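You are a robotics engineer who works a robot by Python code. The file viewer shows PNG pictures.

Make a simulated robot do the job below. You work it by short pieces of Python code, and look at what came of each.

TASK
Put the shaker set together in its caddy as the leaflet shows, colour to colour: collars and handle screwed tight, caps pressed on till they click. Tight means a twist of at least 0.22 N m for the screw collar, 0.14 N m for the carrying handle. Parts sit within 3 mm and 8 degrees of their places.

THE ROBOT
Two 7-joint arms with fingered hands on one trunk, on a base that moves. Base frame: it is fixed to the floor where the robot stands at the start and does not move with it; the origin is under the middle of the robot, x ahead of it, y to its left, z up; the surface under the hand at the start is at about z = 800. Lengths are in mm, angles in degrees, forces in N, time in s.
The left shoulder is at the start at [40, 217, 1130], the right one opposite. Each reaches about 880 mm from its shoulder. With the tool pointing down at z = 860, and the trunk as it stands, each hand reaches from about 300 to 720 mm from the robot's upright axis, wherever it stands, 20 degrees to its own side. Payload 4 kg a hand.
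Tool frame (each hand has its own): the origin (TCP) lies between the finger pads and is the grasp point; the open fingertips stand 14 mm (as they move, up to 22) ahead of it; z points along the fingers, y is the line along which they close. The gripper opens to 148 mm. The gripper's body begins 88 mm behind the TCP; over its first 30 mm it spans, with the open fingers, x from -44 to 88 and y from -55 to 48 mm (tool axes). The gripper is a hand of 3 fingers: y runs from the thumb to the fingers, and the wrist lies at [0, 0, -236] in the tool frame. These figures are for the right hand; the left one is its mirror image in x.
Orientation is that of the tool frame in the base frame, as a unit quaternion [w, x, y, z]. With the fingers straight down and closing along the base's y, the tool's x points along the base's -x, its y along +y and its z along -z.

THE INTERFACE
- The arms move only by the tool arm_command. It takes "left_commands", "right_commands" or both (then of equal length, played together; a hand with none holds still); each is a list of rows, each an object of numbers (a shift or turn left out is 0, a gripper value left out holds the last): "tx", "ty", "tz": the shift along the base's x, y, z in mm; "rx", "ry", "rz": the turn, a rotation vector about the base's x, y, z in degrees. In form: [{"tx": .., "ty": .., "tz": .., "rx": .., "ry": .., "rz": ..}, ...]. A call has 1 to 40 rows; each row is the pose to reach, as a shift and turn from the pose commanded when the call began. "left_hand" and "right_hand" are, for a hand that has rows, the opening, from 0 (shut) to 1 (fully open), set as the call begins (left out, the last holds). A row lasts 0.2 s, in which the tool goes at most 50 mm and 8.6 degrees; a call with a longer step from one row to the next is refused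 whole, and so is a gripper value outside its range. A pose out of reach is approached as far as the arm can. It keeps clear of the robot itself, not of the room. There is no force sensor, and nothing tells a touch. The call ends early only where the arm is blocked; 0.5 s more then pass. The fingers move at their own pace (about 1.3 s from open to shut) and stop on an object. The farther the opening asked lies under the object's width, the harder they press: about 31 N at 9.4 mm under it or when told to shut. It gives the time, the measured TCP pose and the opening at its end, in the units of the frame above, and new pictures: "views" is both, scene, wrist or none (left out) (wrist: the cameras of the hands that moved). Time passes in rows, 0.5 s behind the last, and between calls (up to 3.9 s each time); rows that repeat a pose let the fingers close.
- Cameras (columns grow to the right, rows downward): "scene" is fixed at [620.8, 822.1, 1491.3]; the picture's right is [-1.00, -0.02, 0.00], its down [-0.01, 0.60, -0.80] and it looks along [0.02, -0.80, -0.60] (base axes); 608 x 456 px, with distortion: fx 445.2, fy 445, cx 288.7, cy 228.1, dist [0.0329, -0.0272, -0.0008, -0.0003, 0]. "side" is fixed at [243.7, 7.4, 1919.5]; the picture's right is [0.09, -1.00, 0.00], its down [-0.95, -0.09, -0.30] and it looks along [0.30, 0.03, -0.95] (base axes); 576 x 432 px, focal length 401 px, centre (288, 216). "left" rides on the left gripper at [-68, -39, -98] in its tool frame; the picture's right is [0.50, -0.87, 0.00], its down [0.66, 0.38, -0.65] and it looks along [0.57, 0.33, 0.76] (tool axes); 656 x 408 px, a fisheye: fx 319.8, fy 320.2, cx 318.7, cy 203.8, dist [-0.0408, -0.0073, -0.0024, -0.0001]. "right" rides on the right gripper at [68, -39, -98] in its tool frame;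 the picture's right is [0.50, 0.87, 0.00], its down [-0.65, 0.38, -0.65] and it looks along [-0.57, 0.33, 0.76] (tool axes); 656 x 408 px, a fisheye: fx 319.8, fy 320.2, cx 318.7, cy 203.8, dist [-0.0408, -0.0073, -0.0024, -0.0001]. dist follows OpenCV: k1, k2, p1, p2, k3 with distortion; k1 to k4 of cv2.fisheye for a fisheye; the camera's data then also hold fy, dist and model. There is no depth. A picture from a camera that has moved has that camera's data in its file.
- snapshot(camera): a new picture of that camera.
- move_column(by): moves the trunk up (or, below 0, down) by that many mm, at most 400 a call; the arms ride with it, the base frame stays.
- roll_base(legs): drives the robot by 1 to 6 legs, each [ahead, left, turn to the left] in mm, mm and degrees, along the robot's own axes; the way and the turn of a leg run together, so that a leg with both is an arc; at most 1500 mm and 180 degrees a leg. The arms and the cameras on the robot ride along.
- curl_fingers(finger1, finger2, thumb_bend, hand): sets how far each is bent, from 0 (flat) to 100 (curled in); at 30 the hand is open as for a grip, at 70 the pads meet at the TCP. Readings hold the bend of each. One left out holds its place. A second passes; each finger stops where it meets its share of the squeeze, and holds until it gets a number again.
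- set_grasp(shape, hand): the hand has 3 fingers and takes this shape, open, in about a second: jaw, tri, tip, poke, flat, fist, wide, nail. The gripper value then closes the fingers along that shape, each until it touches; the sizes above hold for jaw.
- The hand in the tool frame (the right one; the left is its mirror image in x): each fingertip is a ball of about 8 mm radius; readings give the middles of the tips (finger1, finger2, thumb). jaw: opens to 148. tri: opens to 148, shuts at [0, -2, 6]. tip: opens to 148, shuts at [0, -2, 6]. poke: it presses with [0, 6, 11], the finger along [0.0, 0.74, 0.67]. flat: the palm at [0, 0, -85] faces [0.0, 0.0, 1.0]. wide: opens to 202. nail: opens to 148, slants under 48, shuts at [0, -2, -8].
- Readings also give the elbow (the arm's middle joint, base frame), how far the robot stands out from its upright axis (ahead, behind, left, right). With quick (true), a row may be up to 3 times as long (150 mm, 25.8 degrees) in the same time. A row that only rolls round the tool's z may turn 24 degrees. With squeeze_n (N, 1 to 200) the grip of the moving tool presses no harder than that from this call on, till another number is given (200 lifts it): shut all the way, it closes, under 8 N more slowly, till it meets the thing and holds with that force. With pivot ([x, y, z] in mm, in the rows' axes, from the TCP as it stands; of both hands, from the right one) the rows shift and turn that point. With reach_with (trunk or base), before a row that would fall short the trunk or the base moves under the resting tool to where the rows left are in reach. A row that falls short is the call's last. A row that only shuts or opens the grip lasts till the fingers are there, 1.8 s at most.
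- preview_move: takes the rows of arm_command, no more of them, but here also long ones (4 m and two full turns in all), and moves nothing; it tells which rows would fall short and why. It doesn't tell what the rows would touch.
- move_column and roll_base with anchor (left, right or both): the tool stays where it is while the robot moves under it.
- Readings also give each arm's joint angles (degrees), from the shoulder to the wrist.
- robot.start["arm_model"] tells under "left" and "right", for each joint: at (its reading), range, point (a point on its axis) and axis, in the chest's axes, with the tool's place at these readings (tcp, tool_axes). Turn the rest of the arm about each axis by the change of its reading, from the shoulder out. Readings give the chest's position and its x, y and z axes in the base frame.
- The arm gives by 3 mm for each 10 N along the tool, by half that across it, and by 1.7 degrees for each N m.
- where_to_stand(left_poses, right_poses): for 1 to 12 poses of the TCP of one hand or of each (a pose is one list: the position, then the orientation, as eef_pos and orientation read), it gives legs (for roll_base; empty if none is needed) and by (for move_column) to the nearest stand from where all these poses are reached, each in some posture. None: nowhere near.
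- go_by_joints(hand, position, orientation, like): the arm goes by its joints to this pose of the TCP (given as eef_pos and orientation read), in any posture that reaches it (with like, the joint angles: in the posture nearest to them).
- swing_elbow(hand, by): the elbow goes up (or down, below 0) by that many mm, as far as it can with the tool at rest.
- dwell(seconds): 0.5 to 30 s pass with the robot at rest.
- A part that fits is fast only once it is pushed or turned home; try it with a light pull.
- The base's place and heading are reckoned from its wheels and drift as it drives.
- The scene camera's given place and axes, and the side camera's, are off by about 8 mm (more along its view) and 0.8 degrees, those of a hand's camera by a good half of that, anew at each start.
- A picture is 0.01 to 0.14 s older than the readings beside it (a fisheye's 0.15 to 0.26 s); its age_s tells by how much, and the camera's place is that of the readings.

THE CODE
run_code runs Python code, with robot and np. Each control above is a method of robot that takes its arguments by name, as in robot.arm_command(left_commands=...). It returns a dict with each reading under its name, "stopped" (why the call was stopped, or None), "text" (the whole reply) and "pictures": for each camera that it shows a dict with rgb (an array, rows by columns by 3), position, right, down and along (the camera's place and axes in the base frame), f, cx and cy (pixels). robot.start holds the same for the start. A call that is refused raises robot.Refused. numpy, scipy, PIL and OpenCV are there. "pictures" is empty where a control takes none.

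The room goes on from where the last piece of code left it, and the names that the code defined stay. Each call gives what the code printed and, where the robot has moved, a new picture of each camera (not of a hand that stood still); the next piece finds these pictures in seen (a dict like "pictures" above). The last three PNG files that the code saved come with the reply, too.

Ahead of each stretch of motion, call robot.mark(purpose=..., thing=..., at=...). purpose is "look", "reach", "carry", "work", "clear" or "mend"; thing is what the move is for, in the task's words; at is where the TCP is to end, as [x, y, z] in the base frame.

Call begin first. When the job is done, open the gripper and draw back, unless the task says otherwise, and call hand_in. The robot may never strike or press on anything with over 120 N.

Request:
begin()

```text
The code runs in /workdir/runs/start0.
t: 0.0
left_eef_pos: [445.8, 76.6, 1142.6]
left_orientation: [0.0, 0.0, 1.0, 0.0]
left_finger_gap: 147.9
left_shape: jaw
left_bend: [30.0, 30.0, 30.0]
left_fingertips: [[-70.6, 40.4, 5.9], [70.7, 40.9, 5.7], [-0.2, -83.0, 5.7]]
left_joint angles: [122.0, 22.7, -89.8, 92.6, -103.7, 125.3, -61.2]
left_elbow: [335.7, 331.0, 1313.4]
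right_eef_pos: [429.7, -273.9, 1041.3]
right_orientation: [-0.001, 0.0, 1.0, 0.001]
right_finger_gap: 147.6
right_shape: jaw
right_bend: [30.0, 30.0, 30.0]
right_fingertips: [[71.1, 40.6, 6.1], [-71.2, 40.9, 6.2], [0.3, -81.5, 6.1]]
right_joint angles: [105.6, 53.6, -82.2, 111.9, -122.3, 132.8, 102.3]
right_elbow: [270.7, -491.1, 1198.4]
trunk travel left (down, up): [-300.0, 206.0]
robot x, y, heading: [-3.3, 2.2, 0.1]
stands out: [540.0, 276.0, 390.0, 564.0]
chest position: [5.1, -2.7, 1128.3]
chest axes: [[1.0, 0.0, -0.0043], [0.0, 1.0, 0.001], [0.0043, -0.001, 1.0]]
at 0 s; pictures: scene, right, left, side
```

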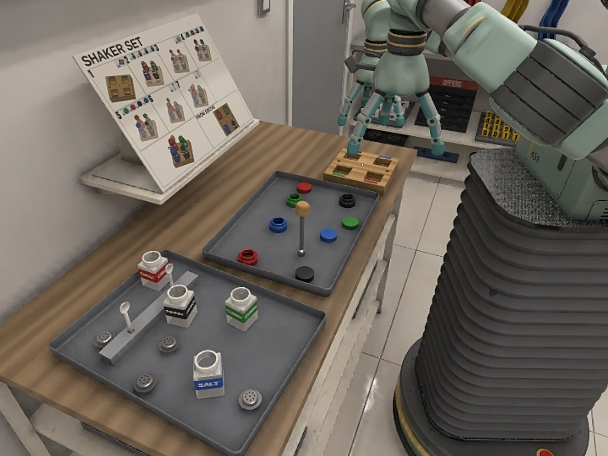

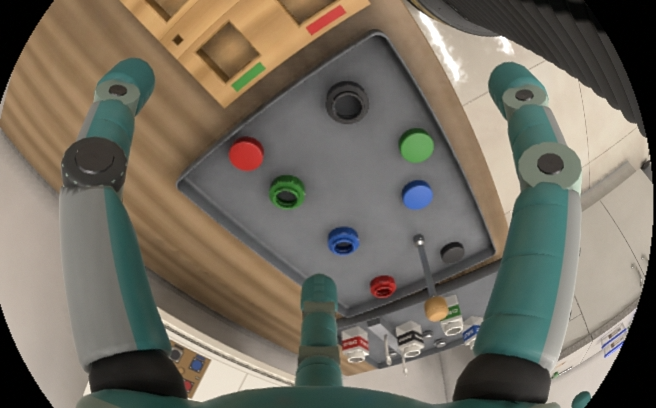

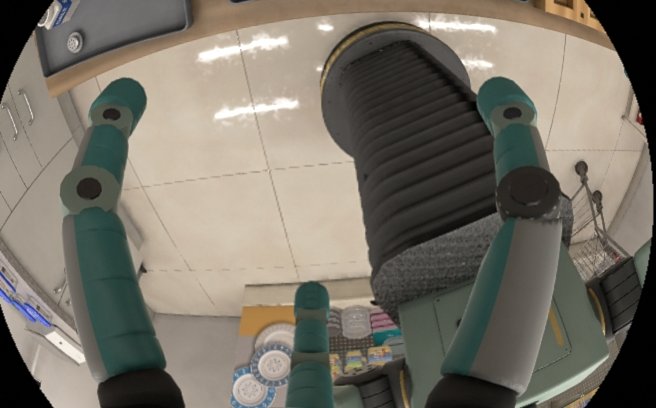

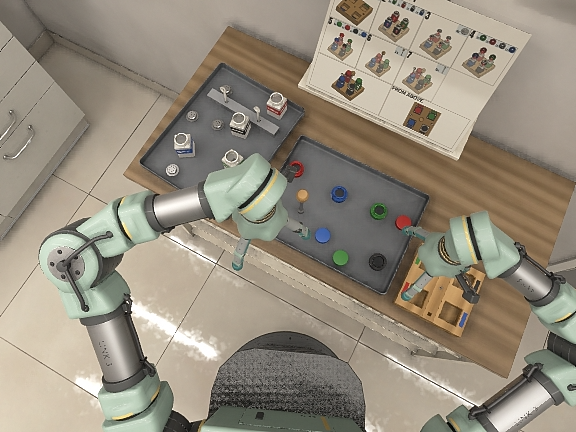

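```python
import cv2, os, json
from PIL import Image
print(robot.start.keys())
P=robot.start['pictures']
for k,v in P.items():
    print(k,{a:(b if a!='rgb' else b.shape) for a,b in v.items()})
def crop(img,x0,y0,x1,y1,s,name):
    c=img[y0:y1,x0:x1]
    c=cv2.resize(c,None,fx=s,fy=s,interpolation=cv2.INTER_CUBIC)
    Image.fromarray(c).save(name)
crop(P['scene']['rgb'],60,0,280,210,5,'a.png')
crop(P['side']['rgb'],290,0,540,170,5,'b.png')
print(robot.start['arm_model'])
print(os.listdir('.'))
```

```text
dict_keys(['stopped', 'text', 't', 'left_eef_pos', 'left_orientation', 'left_finger_gap', 'left_shape', 'left_bend', 'left_fingertips', 'left_joint angles', 'left_elbow', 'right_eef_pos', 'right_orientation', 'right_finger_gap', 'right_shape', 'right_bend', 'right_fingertips', 'right_joint angles', 'right_elbow', 'trunk travel left (down, up)', 'robot x, y, heading', 'stands out', 'chest position', 'chest axes', 'pictures', 'arm_model'])
scene {'position': array([ 620.8,  822.1, 1491.3]), 'right': array([-0.9997, -0.0224,  0.    ]), 'down': array([-0.0134,  0.5997, -0.8001]), 'along': array([ 0.0179, -0.7999, -0.5999]), 'f': 445.2, 'cx': 288.7, 'cy': 228.1, 'fy': 445.0, 'dist': array([ 0.0329, -0.0272, -0.0008, -0.0003,  0.    ]), 'model': 'radial', 'age_s': 0.04, 'rgb': (456, 608, 3)}
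right {'position': array([ 362.3, -315.5, 1137.8]), 'right': array([-0.5004,  0.8658,  0.0017]), 'down': array([0.6557, 0.3776, 0.6538]), 'along': array([ 0.5654,  0.3282, -0.7566]), 'f': 319.8, 'cx': 318.7, 'cy': 203.8, 'fy': 320.2, 'dist': array([-0.0408, -0.0073, -0.0024, -0.0001]), 'model': 'fisheye', 'age_s': 0.224, 'rgb': (408, 656, 3)}
left {'position': array([ 513.7,   39.8, 1238.9]), 'right': array([-4.994e-01, -8.664e-01,  1.000e-04]), 'down': array([-0.6547,  0.3775,  0.6548]), 'along': array([-0.5674,  0.3269, -0.7558]), 'f': 319.8, 'cx': 318.7, 'cy': 203.8, 'fy': 320.2, 'dist': array([-0.0408, -0.0073, -0.0024, -0.0001]), 'model': 'fisheye', 'age_s': 0.187, 'rgb': (408, 656, 3)}
side {'position': array([ 243.7,    7.4, 1919.5]), 'right': array([ 0.0899, -0.996 ,  0.    ]), 'down': array([-0.9509, -0.0858, -0.2972]), 'along': array([ 0.296 ,  0.0267, -0.9548]), 'f': 401.1, 'cx': 288.0, 'cy': 216.0, 'age_s': 0.05, 'rgb': (432, 576, 3)}
{'left': {'at': [121.97, 22.7, -89.79, 92.6, -103.75, 125.31, -61.16], 'range': [[-66.0, 170.0], [-23.0, 147.0], [-147.0, 147.0], [2.0, 144.0], [-164.0, 164.0], [-164.0, 164.0], [-172.0, 172.0]], 'point': [[35.1, 147.5, 0.8], [35.1, 217.6, 0.8], [120.6, 260.0, 54.6], [329.9, 331.0, 186.6], [379.5, 257.9, 218.3], [434.0, 80.6, 253.6], [434.4, 80.4, 198.6]], 'axis': [[0.0, -1.0, 0.001], [-0.5331, 0.0008, 0.846], [-0.7805, -0.3864, -0.4915], [0.5343, -0.0042, -0.8453], [-0.2887, 0.9389, -0.1872], [0.4138, 0.7599, 0.5013], [-0.0067, 0.0022, 1.0]], 'slides': [False, False, False, False, False, False, False], 'tcp': [435.6, 80.0, 18.0], 'tool_axes': [[-1.0, -0.0007, -0.0067], [-0.0007, 1.0, -0.0022], [0.0067, -0.0022, -1.0]]}, 'right': {'at': [105.64, 53.58, -82.21, 111.9, -122.3, 132.77, 102.3], 'range': [[-66.0, 170.0], [-23.0, 147.0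], [-147.0, 147.0], [2.0, 144.0], [-164.0, 164.0], [-164.0, 164.0], [-172.0, 172.0]], 'point': [[35.1, -145.3, 1.1], [35.1, -215.5, 1.2], [97.7, -303.6, 19.1], [265.6, -491.6, 71.3], [330.9, -432.2, 103.1], [418.6, -272.4, 152.6], [419.0, -272.4, 97.6]], 'axis': [[0.0, -1.0, 0.001], [0.2738, -0.0009, -0.9618], [0.571, -0.8045, 0.1633], [-0.3762, -0.0796, 0.9231], [0.464, 0.8462, 0.2621], [-0.1808, 0.8457, -0.502], [0.0076, -0.0006, -1.0]], 'slides': [False, False, False, False, False, False, False], 'tcp': [420.4, -272.5, -83.1], 'tool_axes': [[-1.0, -0.0002, -0.0076], [-0.0002, 1.0, -0.0006], [0.0076, -0.0006, -1.0]]}}
['now.json', '.link', '.new', 'a.png', '.mark', '.shown', 'printed.txt', 'pics', 'b.png']
at 0 s; pictures: a.png, b.png
```

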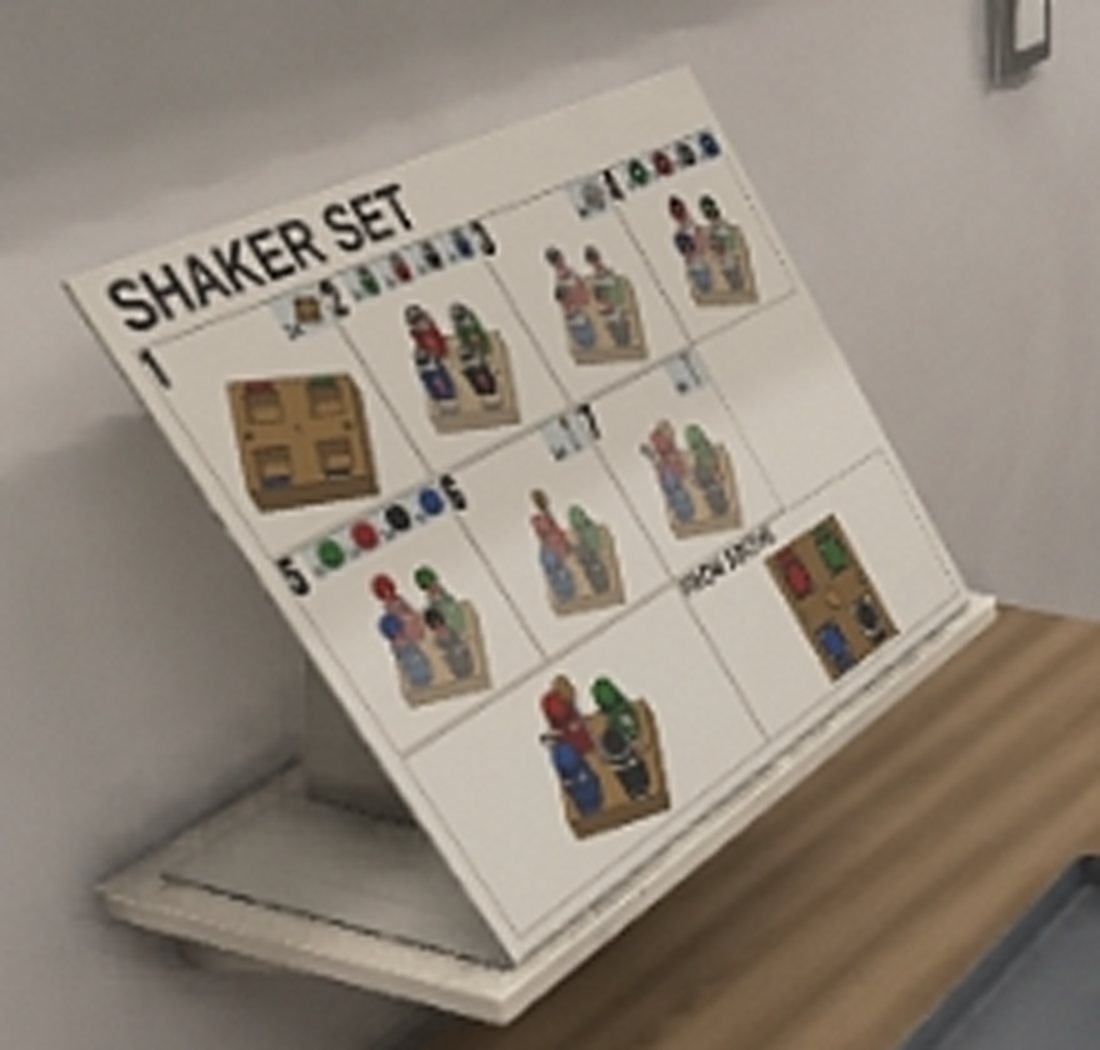

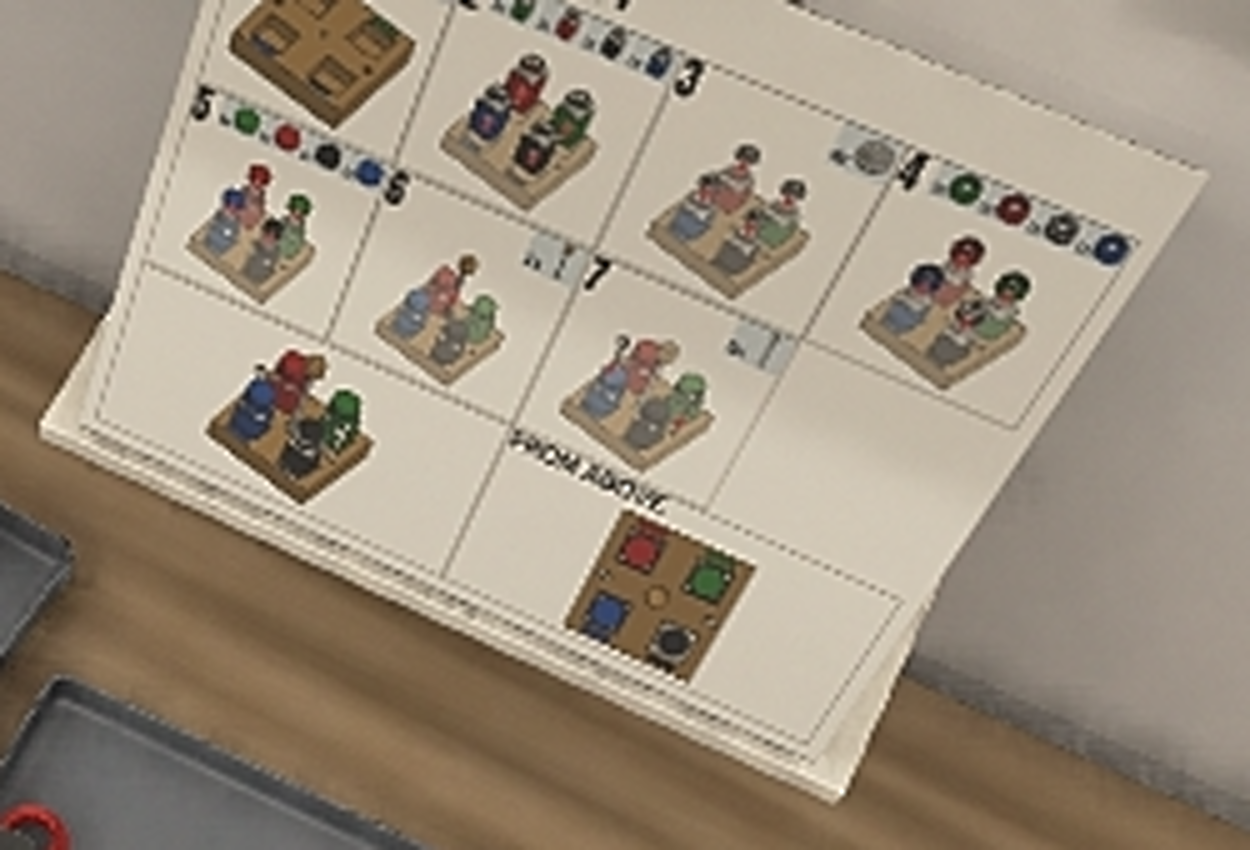

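```python
crop(P['scene']['rgb'],40,230,340,456,4,'a.png')
crop(P['scene']['rgb'],190,130,420,310,5,'b.png')
crop(P['side']['rgb'],120,40,320,210,6,'c.png')
```

```text
at 0 s; pictures: a.png, b.png, c.png
```

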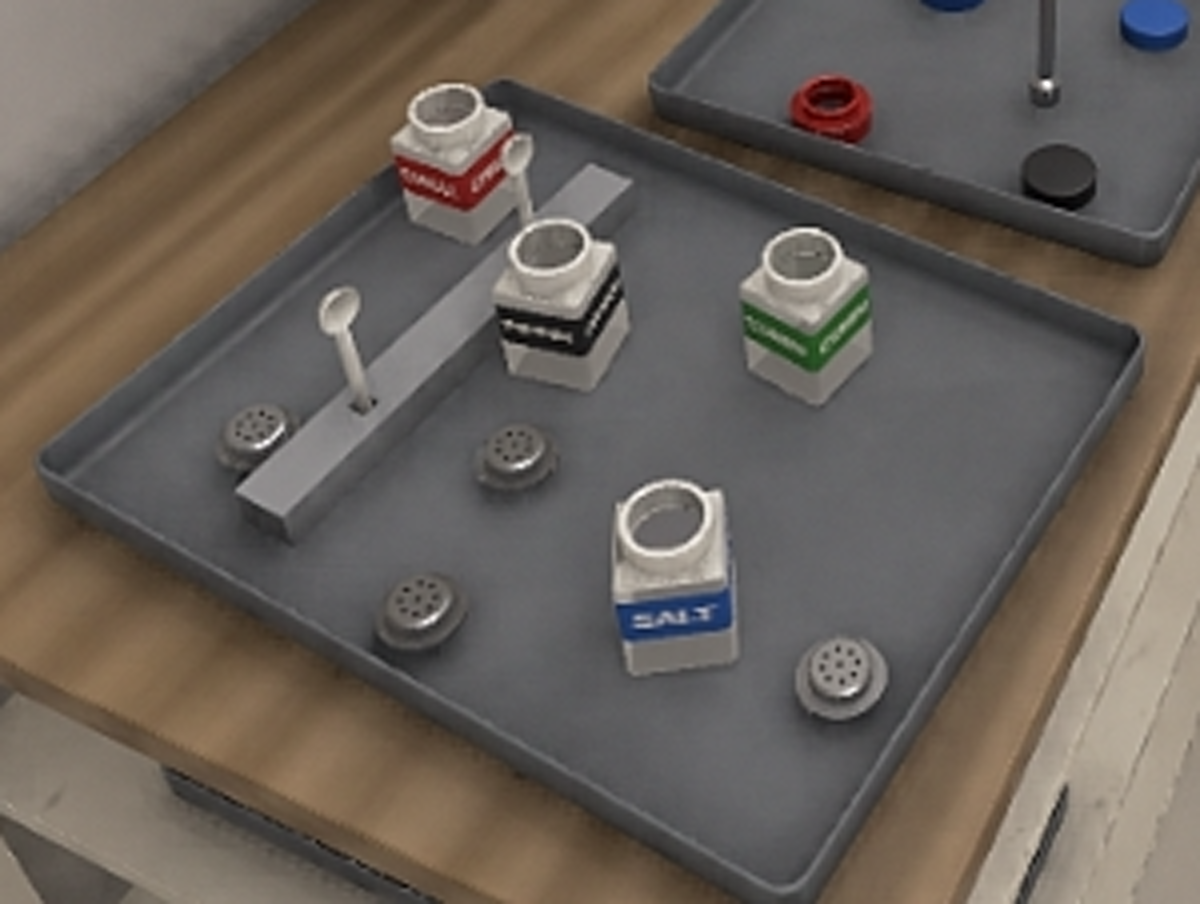

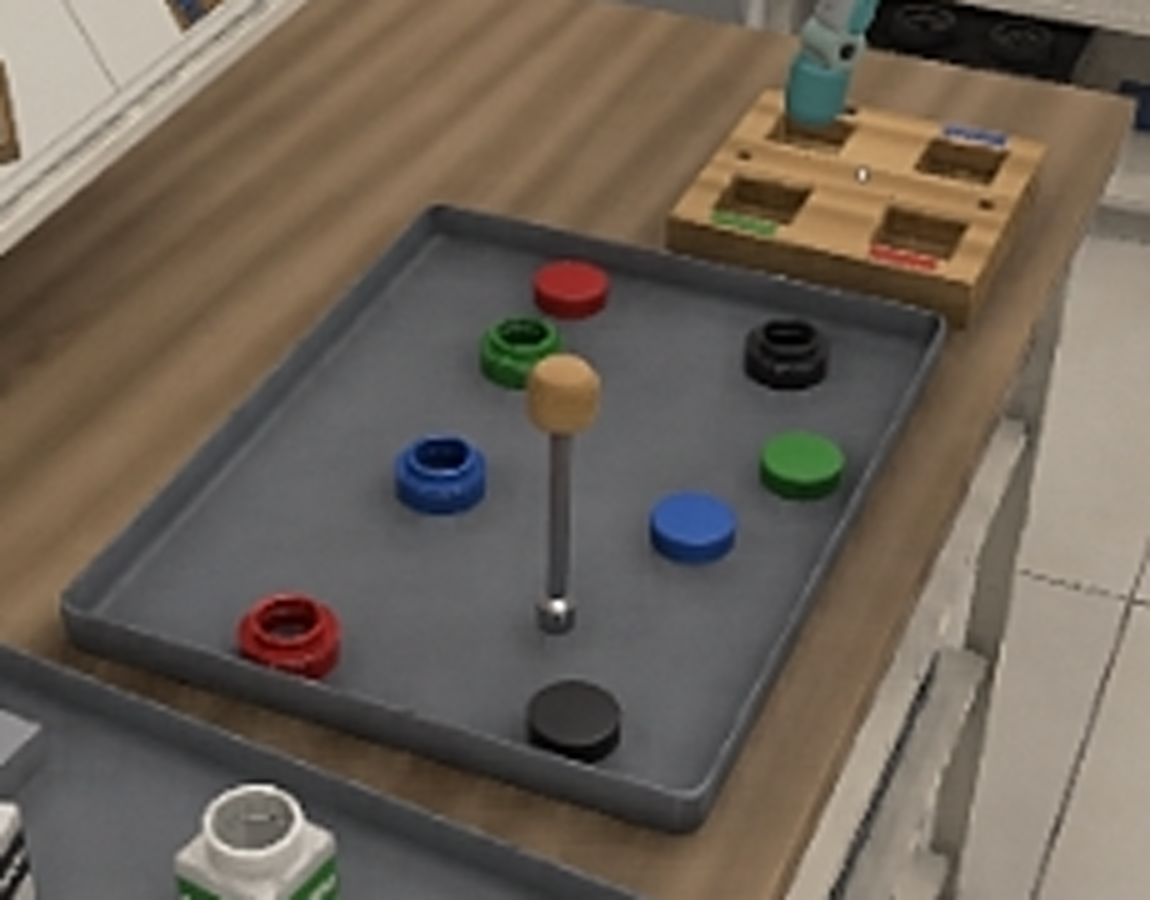

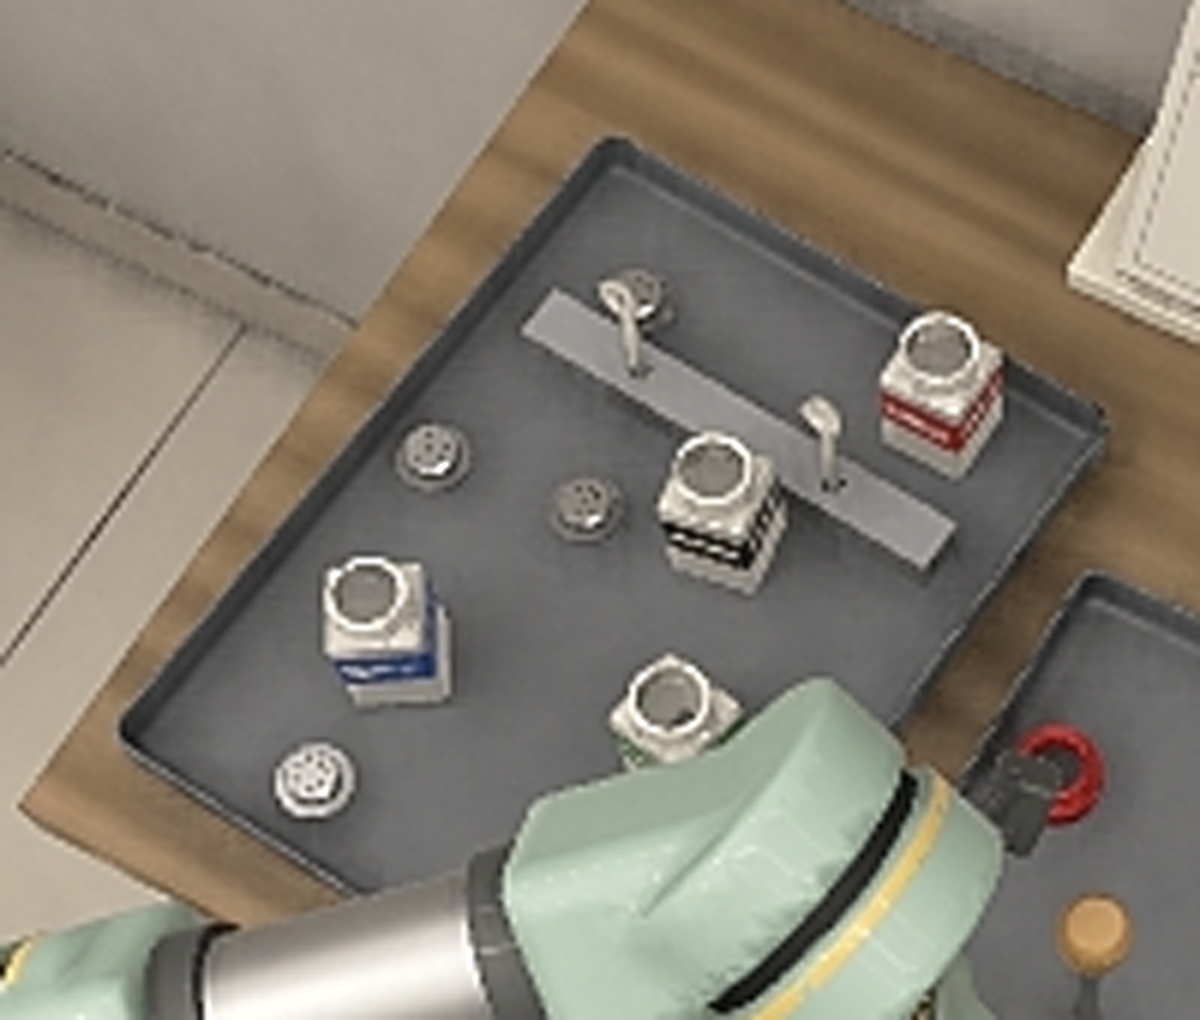

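```python
crop(P['side']['rgb'],260,120,520,350,5,'a.png')
crop(P['right']['rgb'],130,0,520,380,3,'b.png')
print(os.listdir('pics'))
```

```text
['001_scene.png', '001_right.png', '000_scene.png', '000_left.json', '001_right.json', '000_left.png', '000_scene.json', '001_side.png', '001_side.json', '000_right.png', '001_left.png', '001_left.json', '000_side.json', '001_scene.json', '000_right.json', '000_side.png']
at 0 s; pictures: a.png, b.png
```

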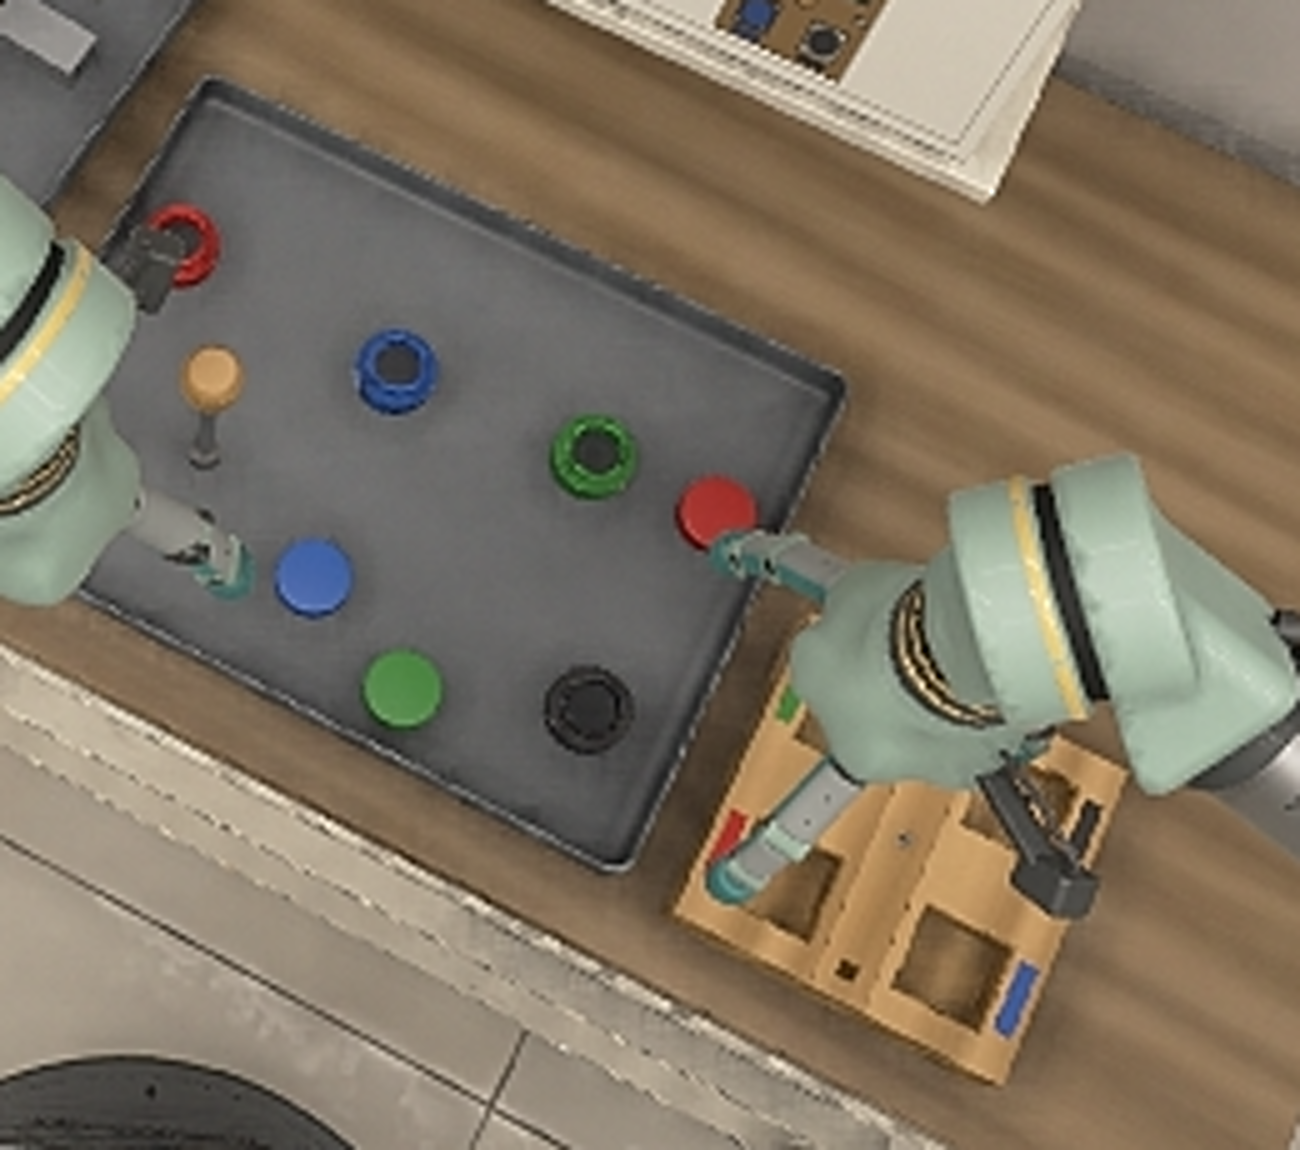

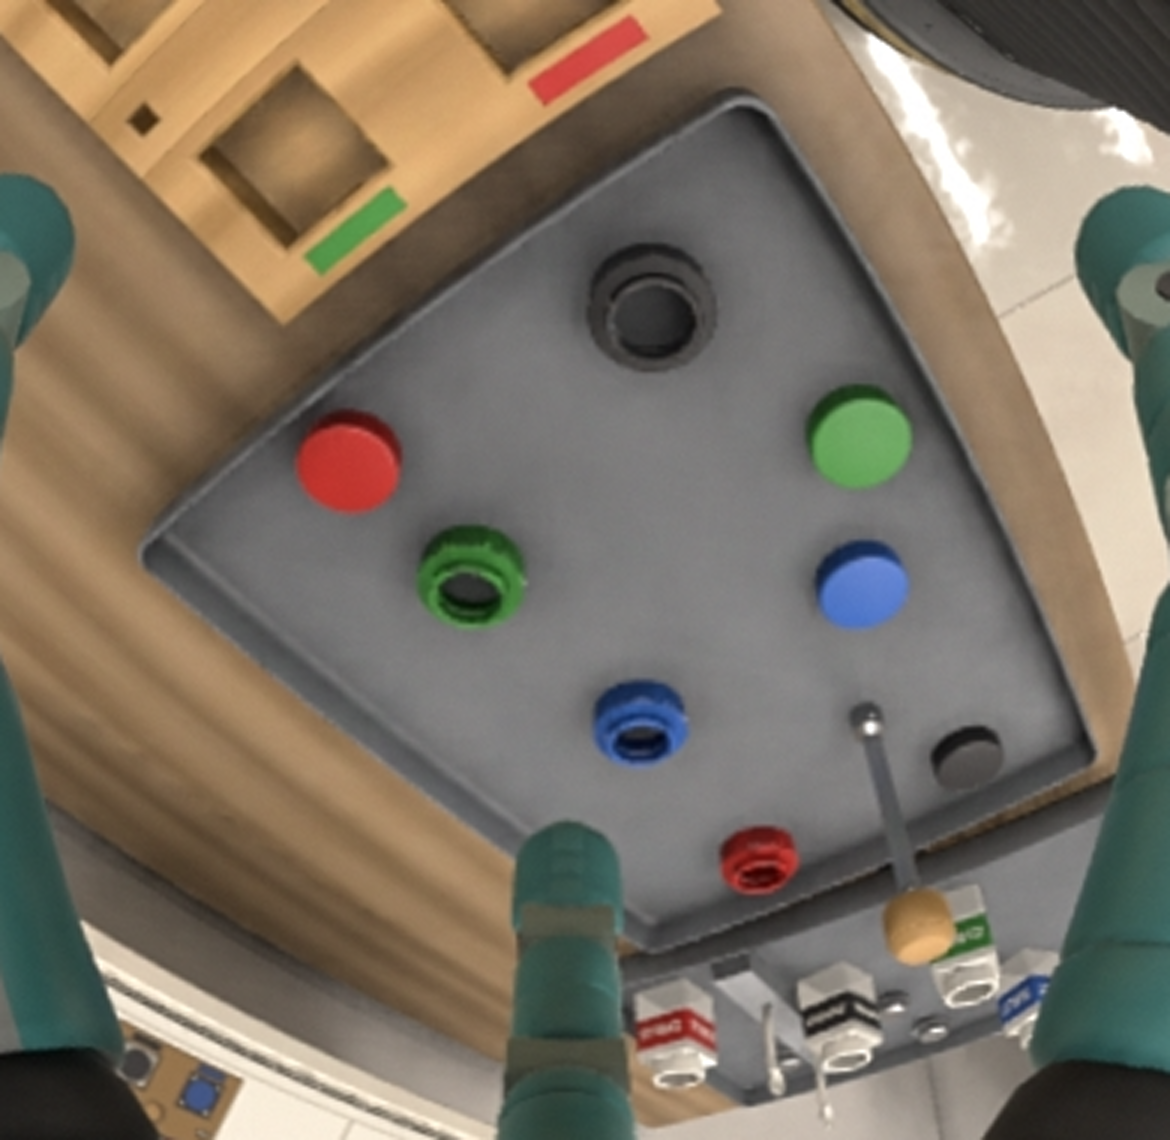

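```python
lib = r'''
import numpy as np, cv2
from PIL import Image
from scipy.spatial.transform import Rotation as Rot
from scipy.optimize import least_squares
np.set_printoptions(precision=2,suppress=True,linewidth=160)
def camR(c): return np.array([c['right'],c['down'],c['along']],float)
def Kof(c): return np.array([[c['f'],0,c['cx']],[0,c.get('fy',c['f']),c['cy']],[0,0,1]],float)
def proj(c,X):
    X=np.atleast_2d(np.array(X,float))
    Y=(X-c['position'])@camR(c).T
    m=c.get('model')
    fy=c.get('fy',c['f'])
    if m=='fisheye':
        r=np.hypot(Y[:,0],Y[:,1])+1e-12; th=np.arctan2(r,Y[:,2]); k=c['dist']
        td=th*(1+k[0]*th**2+k[1]*th**4+k[2]*th**6+k[3]*th**8)
        return np.c_[c['f']*td*Y[:,0]/r+c['cx'],fy*td*Y[:,1]/r+c['cy']]
    x=Y[:,0]/Y[:,2]; y=Y[:,1]/Y[:,2]
    if m=='radial':
        k1,k2,p1,p2,k3=c['dist']; r2=x*x+y*y; s=1+k1*r2+k2*r2**2+k3*r2**3
        x,y=x*s+2*p1*x*y+p2*(r2+2*x*x), y*s+p1*(r2+2*y*y)+2*p2*x*y
    return np.c_[c['f']*x+c['cx'],fy*y+c['cy']]
def ray(c,uv):
    uv=np.atleast_2d(np.array(uv,float)); m=c.get('model'); fy=c.get('fy',c['f'])
    x=(uv[:,0]-c['cx'])/c['f']; y=(uv[:,1]-c['cy'])/fy
    if m=='fisheye':
        td=np.hypot(x,y)+1e-12; th=td.copy(); k=c['dist']
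        for _ in range(20):
            th=th-(th*(1+k[0]*th**2+k[1]*th**4+k[2]*th**6+k[3]*th**8)-td)/(1+3*k[0]*th**2+5*k[1]*th**4+7*k[2]*th**6+9*k[3]*th**8)
        d=np.c_[np.sin(th)*x/td,np.sin(th)*y/td,np.cos(th)]
    else:
        if m=='radial':
            p=cv2.undistortPoints(uv.reshape(-1,1,2),Kof(c),np.array(c['dist'])).reshape(-1,2); x,y=p[:,0],p[:,1]
        d=np.c_[x,y,np.ones_like(x)]; d/=np.linalg.norm(d,axis=1)[:,None]
    return d@camR(c)
def onz(c,uv,z):
    d=ray(c,uv); t=(z-c['position'][2])/d[:,2]
    return (c['position']+d*t[:,None]).squeeze()
def tri(obs):
    A=np.zeros((3,3)); b=np.zeros(3)
    for c,uv in obs:
        d=ray(c,uv)[0]; M=np.eye(3)-np.outer(d,d); A+=M; b+=M@c['position']
    X=np.linalg.solve(A,b)
    return X,[float(np.linalg.norm(np.cross(X-c['position'],ray(c,uv)[0]))) for c,uv in obs]
def crop(img,x0,y0,x1,y1,s,name=None,grid=0):
    c=img[y0:y1,x0:x1]
    c=cv2.resize(c,None,fx=s,fy=s,interpolation=cv2.INTER_CUBIC)
    if name: Image.fromarray(c).save(name)
    return c
def uncrop(p,x0,y0,s): return ((p[0]+.5)/s-.5+x0,(p[1]+.5)/s-.5+y0)
def qR(q): return Rot.from_quat([q[1],q[2],q[3],q[0]]).as_matrix()
def Rq(R):
    q=Rot.from_matrix(R).as_quat(); return [float(q[3]),float(q[0]),float(q[1]),float(q[2])]
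def Rz(a): return Rot.from_euler('z',a,degrees=True).as_matrix()
R0=np.diag([-1.,1,-1])
def Rdown(a): return Rz(a)@R0
'''
open('lib.py','w').write(lib); exec(lib)
S,T,Rr,Ll=P['scene'],P['side'],P['right'],P['left']
sa=lambda p:uncrop(p,40,230,4); sb=lambda p:uncrop(p,190,130,5); tc=lambda p:uncrop(p,120,40,6); ta=lambda p:uncrop(p,260,120,5); rb=lambda p:uncrop(p,130,0,3)
obs={
 'jar_red':[(S,sa((446,108))),(T,tc((939,346)))],
 'jar_black':[(S,sa((550,247))),(T,tc((713,467)))],
 'jar_green':[(S,sa((802,256))),(T,tc((669,695)))],
 'jar_blue':[(S,sa((665,518))),(T,tc((366,594)))],
 'sv1':[(S,sa((841,664))),(T,tc((311,771)))],
 'sv2':[(S,sa((419,598))),(T,tc((432,449)))],
 'sv3':[(S,sa((514,446))),(T,tc((585,500)))],
 'sv4':[(S,sa((255,426))),(T,tc((640,292)))],
 'sp1':[(S,sa((339,308))),(T,tc((616,296)))],
 'sp2':[(S,sa((517,153))),(T,tc((820,413)))],
 'sp1b':[(S,sa((363,404))),(T,tc((639,370)))],
 'cap_red':[(S,sb((571,281))),(T,ta((718,510))),(Rr,rb((348,467)))],
 'cap_green':[(S,sb((802,457))),(T,ta((402,687))),(Rr,rb((860,443)))],
 'cap_blue':[(S,sb((693,518))),(T,ta((314,576))),(Rr,rb((863,591)))],
 'cap_black':[(S,sb((574,709))),(Rr,rb((970,763)))],
 'col_black':[(S,sb((787,334))),(T,ta((592,706))),(Rr,rb((652,318)))],
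 'col_green':[(S,sb((522,333))),(T,ta((597,451))),(Rr,rb((467,594)))],
 'col_blue':[(S,sb((441,454))),(T,ta((398,364))),(Rr,rb((640,742)))],
 'col_red':[(S,sb((289,614))),(Rr,rb((761,876)))],
 'knob':[(S,sb((564,393))),(T,ta((213,378))),(Rr,rb((919,926)))],
 'foot':[(S,sb((556,613))),(T,ta((204,455))),(Rr,rb((867,720)))],
 'stud':[(S,sb((862,174))),(T,ta((903,838)))],
 'hole_near':[(S,sb((986,204))),(T,ta((847,969)))],
 'hole_far':[(S,sb((744,155))),(Rr,rb((144,119)))],
 'cad_rc':[(S,sb((972,286))),(T,ta((676,913))),(Rr,rb((721,10)))],
 'cad_gc':[(S,sb((668,216))),(Rr,rb((284,325)))],
 'cad_bc':[(S,sb((1046,147))),(T,ta((1003,1084)))],
}
for k,o in obs.items():
    X,e=tri(o); print(k,X,np.array(e))
print('table edge',onz(T,[(122,175),(510,378),(576,183),(230,26)],800))
```

```text
jar_red [931.86 105.99 875.67] [3.43 3.43]
jar_black [853.   209.63 877.26] [3.22 3.22]
jar_green [729.7  214.84 878.26] [2.3 2.3]
jar_blue [769.06 366.82 879.52] [2.23 2.23]
sv1 [697.31 396.58 824.94] [2.86 2.86]
sv2 [882.49 366.59 822.27] [3.47 3.47]
sv3 [861.46 283.85 820.67] [3.04 3.04]
sv4 [987.85 272.65 819.04] [3.6 3.6]
sp1 [933.64 266.14 893.81] [3.6 3.6]
sp2 [878.81 158.57 891.75] [3.19 3.19]
sp1b [936.74 265.08 826.41] [2.9 2.9]
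cap_red [ 597.8  -293.25  805.6 ] [5.35 4.4  9.67]
cap_green [ 477.11 -116.98  811.01] [5.63 3.37 8.99]
cap_blue [536.83 -63.31 810.77] [5.16 3.5  8.65]
cap_black [596.24  81.96 812.17] [6.43 6.43]
col_black [ 475.27 -222.04  817.93] [7.44 2.53 9.96]
col_green [ 625.38 -221.06  815.8 ] [5.38 3.   8.35]
col_blue [ 666.61 -102.87  818.65] [3.91 4.   7.86]
col_red [730.4   30.7  821.31] [5.42 5.42]
knob [606.07   5.23 933.04] [2.83 3.99 6.73]
foot [605.86   5.23 804.64] [4.7  3.28 7.97]
stud [ 421.07 -390.74  827.87] [2.71 2.71]
hole_near [ 349.51 -360.77  824.71] [2.91 2.91]
hole_far [ 485.89 -421.61  819.93] [8.38 8.38]
cad_rc [ 366.15 -266.11  826.86] [ 8.54  2.49 10.28]
cad_gc [ 537.7  -339.98  822.53] [7.48 7.48]
cad_bc [ 298.38 -443.47  819.45] [3.11 3.11]
table edge [[ 674.82  549.55  800.  ]
 [ 203.81 -575.06  800.  ]
 [ 771.7  -812.53  800.  ]
 [1252.38  298.09  800.  ]]
at 0 s; pictures: none, as the robot has not moved
```

```python
import time
crop(T['rgb'],100,150,540,432,3,'a.png')
crop(S['rgb'],250,150,608,456,3,'b.png')
la=lambda p:uncrop(p,60,0,5); lb=lambda p:uncrop(p,290,0,5)
for k,o in {'shelfL':[(S,la((510,1000))),(T,lb((42,425)))],'shelfR':[(S,la((995,597))),(T,lb((842,790)))],'topR':[(S,la((690,66))),(T,lb((1210,173)))]}.items():
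    print(k,tri(o))
print(robot.start['text'])
```

```text
shelfL (array([908.68,  40.57, 978.  ]), [3.7297507697331795, 3.7293989972202923])
shelfR (array([ 734.51, -390.4 ,  972.63]), [0.05675517319307148, 0.05960515465519403])
topR (array([ 886.64, -437.36, 1241.68]), [2.215182825206839, 2.2153211589859363])
t: 0.0
left_eef_pos: [445.8, 76.6, 1142.6]
left_orientation: [0.0, 0.0, 1.0, 0.0]
left_finger_gap: 147.9
left_shape: jaw
left_bend: [30.0, 30.0, 30.0]
left_fingertips: [[-70.6, 40.4, 5.9], [70.7, 40.9, 5.7], [-0.2, -83.0, 5.7]]
left_joint angles: [122.0, 22.7, -89.8, 92.6, -103.7, 125.3, -61.2]
left_elbow: [335.7, 331.0, 1313.4]
right_eef_pos: [429.7, -273.9, 1041.3]
right_orientation: [-0.001, 0.0, 1.0, 0.001]
right_finger_gap: 147.6
right_shape: jaw
right_bend: [30.0, 30.0, 30.0]
right_fingertips: [[71.1, 40.6, 6.1], [-71.2, 40.9, 6.2], [0.3, -81.5, 6.1]]
right_joint angles: [105.6, 53.6, -82.2, 111.9, -122.3, 132.8, 102.3]
right_elbow: [270.7, -491.1, 1198.4]
trunk travel left (down, up): [-300.0, 206.0]
robot x, y, heading: [-3.3, 2.2, 0.1]
stands out: [540.0, 276.0, 390.0, 564.0]
chest position: [5.1, -2.7, 1128.3]
chest axes: [[1.0, 0.0, -0.0043], [0.0, 1.0, 0.001], [0.0043, -0.001, 1.0]]
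at 0 s; pictures: a.png, b.png
```

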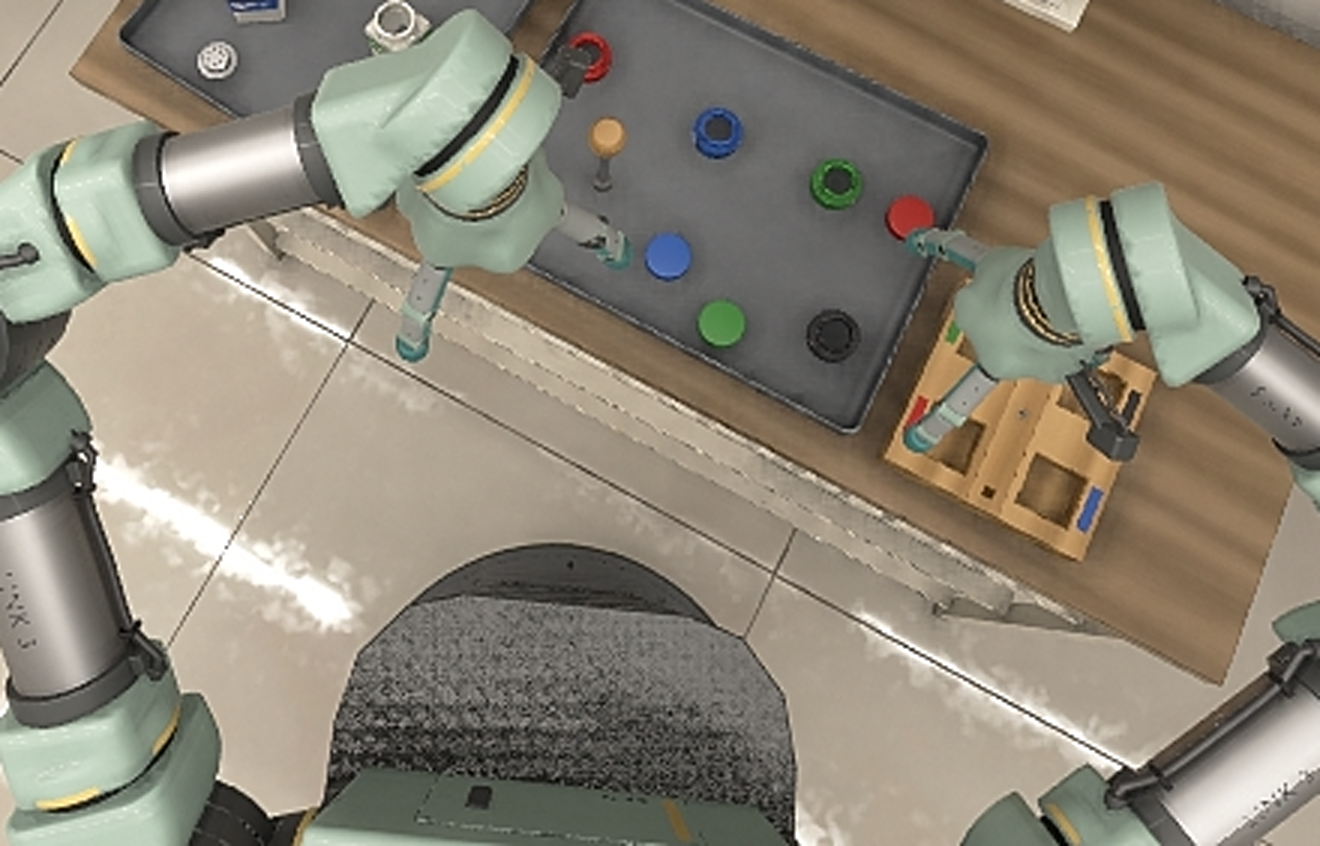

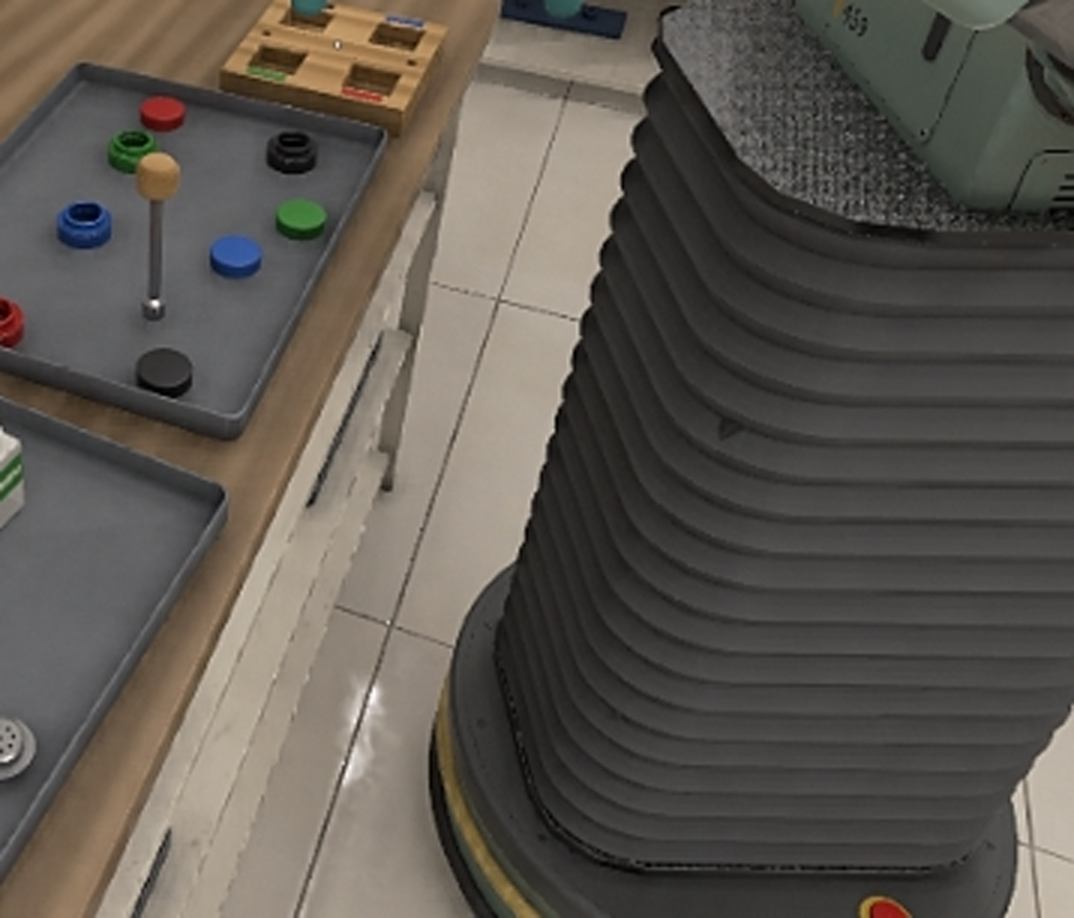

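```python
lib2=r'''
AM=robot.start['arm_model']
def rodr(a,t):
    a=np.array(a,float); a/=np.linalg.norm(a); K=np.array([[0,-a[2],a[1]],[a[2],0,-a[0]],[-a[1],a[0],0]])
    return np.eye(3)+np.sin(t)*K+(1-np.cos(t))*K@K
def fk(h,q):
    m=AM[h]; R=np.eye(3); t=np.zeros(3); pts=[]
    for i in range(7):
        p=np.array(m['point'][i]); pts.append(R@p+t)
        Ri=rodr(m['axis'][i],np.radians(q[i]-m['at'][i])); t=R@(p-Ri@p)+t; R=R@Ri
    return R@np.array(m['tcp'])+t, R@np.array(m['tool_axes']).T, np.array(pts)
def ik(h,p,R,q0,w=0.02):
    rg=np.array(AM[h]['range'])
    def f(q):
        pp,RR,_=fk(h,q); return np.r_[pp-p,Rot.from_matrix(RR@R.T).as_rotvec()*300,w*(q-q0)]
    s=least_squares(f,np.clip(q0,rg[:,0]+3.1,rg[:,1]-3.1),bounds=(rg[:,0]+3,rg[:,1]-3))
    return s.x,np.linalg.norm(s.fun[:6])
TA=-22.7
def uv(X): return (np.array(X)[...,:2]@Rz(TA)[:2,:2])
def xy(u,v): return Rz(TA)[:2,:2]@np.array([u,v])
'''
open('lib2.py','w').write(lib2); exec(lib2)
pts={k:tri(o)[0] for k,o in obs.items()}
for k in pts: print(k,uv(pts[k]))
# lower frame
fa=lambda p:uncrop(p,100,150,3); fb=lambda p:uncrop(p,250,150,3)
X,e=tri([(T,fa((937,612))),(S,fb((387,488)))]); print('leg foot',X,uv(X),e)
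print('legfoot on floor',uv(onz(T,fa((937,612)),0)),uv(onz(S,fb((387,488)),0)),uv(onz(T,fa((275,257)),0)))
print('edge',uv(onz(T,[fa((72,73)),fa((1223,686))],793)))
print('base front',onz(T,fa((565,544)),200))
cadc=np.array([421,-391]); cx_=np.array([np.cos(np.radians(TA)),np.sin(np.radians(TA))]); cy_=np.array([-cx_[1],cx_[0]])
tg={k:pts[k][:2] for k in ['jar_red','jar_black','jar_green','jar_blue','sv1','sv2','sv3','sv4','sp1','sp2']}
for a in(-1,1):
    for b in(-1,1): tg['p%d%d'%(a,b)]=cadc+45*a*cx_+45*b*cy_
tg['hole']=cadc+75*cx_
res=[]
for U in (100,115,130):
  for hd in range(-100,-39,10):
    best=None
    for V in range(50,350,10):
        sh=xy(U,V)+Rz(hd)[:2,:2]@np.array([40,217])
        d={k:np.linalg.norm(t-sh) for k,t in tg.items()}
        m=max(d.values())
        if best is None or m<best[0]: best=(m,V,d)
    print(U,hd,round(best[0]),best[1],{k:round(v) for k,v in best[2].items() if v>560})
```

```text
jar_red [818.78 457.39]
jar_black [706.03 522.57]
jar_green [590.27 479.79]
jar_blue [567.93 635.19]
sv1 [490.25 634.95]
sv2 [672.66 678.75]
sv3 [685.19 594.3 ]
sv4 [806.11 632.75]
sp1 [758.62 605.82]
sp2 [749.54 485.43]
sp1b [761.89 606.04]
cap_red [664.66 -39.84]
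cap_green [485.3  76.2]
cap_blue [519.68 148.76]
cap_black [518.42 305.7 ]
col_black [524.14 -21.43]
col_green [662.25  37.4 ]
col_blue [654.68 162.34]
col_red [661.98 310.18]
knob [557.1  238.71]
foot [556.91 238.63]
stud [ 539.24 -197.98]
hole_near [ 461.66 -197.95]
hole_far [ 610.95 -201.44]
cad_rc [ 440.48 -104.2 ]
cad_gc [ 627.25 -106.14]
cad_bc [ 446.41 -293.97]
leg foot [ 242.87 -563.8   -17.29] [ 441.63 -426.4 ] [4.2788688370788845, 4.277701984108774]
legfoot on floor [ 435.4  -421.49] [ 443.75 -410.59] [438.77 755.36]
edge [[ 416.74  768.98]
 [ 407.08 -449.42]]
base front [282.33  10.87 200.  ]
100 -100 595 280 {'sv4': 595, 'p1-1': 594, 'hole': 569}
100 -90 600 240 {'sv4': 600, 'p1-1': 594, 'hole': 570}
100 -80 606 210 {'sv4': 606, 'p-1-1': 569, 'p1-1': 605, 'hole': 581}
100 -70 618 180 {'sv4': 618, 'sp1': 564, 'p-1-1': 580, 'p1-1': 617, 'hole': 594}
100 -60 638 150 {'jar_red': 578, 'sv4': 638, 'sp1': 583, 'p-1-1': 589, 'p1-1': 630, 'hole': 608}
100 -50 658 140 {'jar_red': 601, 'sv2': 569, 'sv4': 654, 'sp1': 599, 'p-1-1': 615, 'p1-1': 658, 'p11': 584, 'hole': 638}
100 -40 682 120 {'jar_red': 632, 'sv2': 594, 'sv4': 682, 'sp1': 627, 'sp2': 573, 'p-1-1': 630, 'p1-1': 676, 'p11': 604, 'hole': 658}
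115 -100 587 280 {'sv4': 583, 'p1-1': 587, 'hole': 561}
115 -90 588 240 {'sv4': 588, 'p1-1': 588, 'hole': 562}
115 -80 599 210 {'sv4': 593, 'p-1-1': 565, 'p1-1': 599, 'hole': 574}
115 -70 610 180 {'sv4': 606, 'p-1-1': 574, 'p1-1': 610, 'hole': 586}
115 -60 625 150 {'jar_red': 563, 'sv4': 625, 'sp1': 570, 'p-1-1': 583, 'p1-1': 622, 'hole': 600}
115 -50 646 130 {'jar_red': 589, 'sv2': 564, 'sv4': 646, 'sp1': 591, 'p-1-1': 600, 'p1-1': 642, 'p11': 567, 'hole': 621}
115 -40 669 120 {'jar_red': 618, 'sv2': 582, 'sv4': 669, 'sp1': 614, 'p-1-1': 623, 'p1-1': 668, 'p11': 595, 'hole': 649}
130 -100 577 270 {'sv4': 577, 'p1-1': 572}
130 -90 581 240 {'sv4': 576, 'p1-1': 581}
130 -80 587 200 {'sv4': 587, 'p1-1': 583}
130 -70 599 170 {'sv4': 599, 'p1-1': 595, 'hole': 570}
130 -60 615 150 {'sv4': 612, 'p-1-1': 578, 'p1-1': 615, 'hole': 591}
130 -50 634 130 {'jar_red': 574, 'sv4': 633, 'sp1': 578, 'p-1-1': 594, 'p1-1': 634, 'hole': 612}
130 -40 660 120 {'jar_red': 603, 'sv2': 571, 'sv4': 655, 'sp1': 601, 'p-1-1': 617, 'p1-1': 660, 'p11': 586, 'hole': 640}
at 0 s; pictures: none, as the robot has not moved
```

```python
st=robot.start
print(st['left_eef_pos'],st['left_orientation'],st['left_joint angles'],type(st['left_eef_pos']))
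q=np.array(AM['left']['at']); q2=q.copy(); q2[3]=2; p_=fk('left',q2)[2]; print('max',np.linalg.norm(p_[5]-p_[1]))
def rows_to(p0,Ra,poses):
    out=[]
    for p,R in poses:
        d=np.array(p)-p0; r=Rot.from_matrix(R@Ra.T).as_rotvec(degrees=True)
        out.append(dict(tx=float(d[0]),ty=float(d[1]),tz=float(d[2]),rx=float(r[0]),ry=float(r[1]),rz=float(r[2])))
    return out
U,V,hd=112,195,-75
def loc(t,z,U=U,V=V,hd=hd): return np.r_[Rz(-hd)[:2,:2]@(np.array(t)[:2]-xy(U,V)),z]
for k in tg: print(k,loc(tg[k],860))
p0=np.array(st['left_eef_pos']); Ra=qR(st['left_orientation'])
poses=[(loc(tg['p11'],1000),Rdown(0)),(loc(xy(700,200),1050),Rdown(40)),(loc(tg['sv4'],950),Rdown(90)),(loc(tg['sv4'],815),Rdown(90)),(loc(tg['sv4'],950),Rdown(90)),(loc(xy(700,200),1050),Rdown(40)),(loc(tg['p1-1'],1000),Rdown(0)),(loc(tg['p1-1'],870),Rdown(0))]
r=robot.preview_move(left_commands=rows_to(p0,Ra,poses)); print(r)
poses=[(loc(tg['p11'],1000),Rdown(0)),(loc(xy(700,200),1050),Rdown(40)),(loc(tg['sv1'],950),Rdown(90)),(loc(tg['sv1'],815),Rdown(90)),(loc(tg['sv1'],950),Rdown(90)),(loc(xy(700,200),1050),Rdown(40)),(loc(tg['p1-1'],1000),Rdown(0)),(loc(tg['p1-1'],870),Rdown(0))]
r=robot.preview_move(left_commands=rows_to(p0,Ra,poses)); print(r['text'])
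print(robot.where_to_stand(left_poses=[list(map(float,np.r_[tg[k],850]))+Rq(Rdown(0)) for k in ['sv4','sv1','sv2','jar_red','p1-1','p-1-1']]))
```

```text
[445.8, 76.6, 1142.6] [0.0, 0.0, 1.0, 0.0] [122.0, 22.7, -89.8, 92.6, -103.7, 125.3, -61.2] <class 'list'>
max 643.8820101277394
jar_red [224.6  719.68 860.  ]
jar_black [104.09 670.33 860.  ]
jar_green [ 67.14 552.58 860.  ]
jar_blue [-69.47 629.93 860.  ]
sv1 [-116.79  568.32  860.  ]
sv2 [-39.89 739.43 860.  ]
sv3 [ 34.58 697.71 860.  ]
sv4 [ 78.11 816.89 860.  ]
sp1 [ 70.37 762.85 860.  ]
sp2 [160.08 682.04 860.  ]
p-1-1 [580.52  34.47 860.  ]
p-11 [509.31  89.51 860.  ]
p1-1 [635.56 105.68 860.  ]
p11 [564.35 160.72 860.  ]
hole [618.3  156.93 860.  ]
{'stopped': None, 'text': 'every row is in reach\nleft fingertips at the last pose, as now bent (base frame): [[705.0, 149.0, 865.0], [563.0, 149.0, 865.0], [634.0, 26.0, 865.0]]', 'every row is in reach': '', 'left fingertips at the last pose, as now bent (base frame)': [[705.0, 149.0, 865.0], [563.0, 149.0, 865.0], [634.0, 26.0, 865.0]], 'pictures': {}}
left hand would fall short: row 3, 4, 5, 6 (row 3: joint 2, 6 at its end (1 is at the shoulder); short by 97.0 mm and 10.0 degrees; another posture of the arm reaches the last pose; with reach_with the robot looks for a place from which the rows are in reach)
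left fingertips at the last pose, as now bent (base frame): [[705.0, 149.0, 865.0], [563.0, 149.0, 865.0], [634.0, 26.0, 865.0]]
{'stopped': None, 'text': 'legs: None\nby: None', 'legs': None, 'by': None, 'pictures': {}}
at 0 s; pictures: scene, side
```

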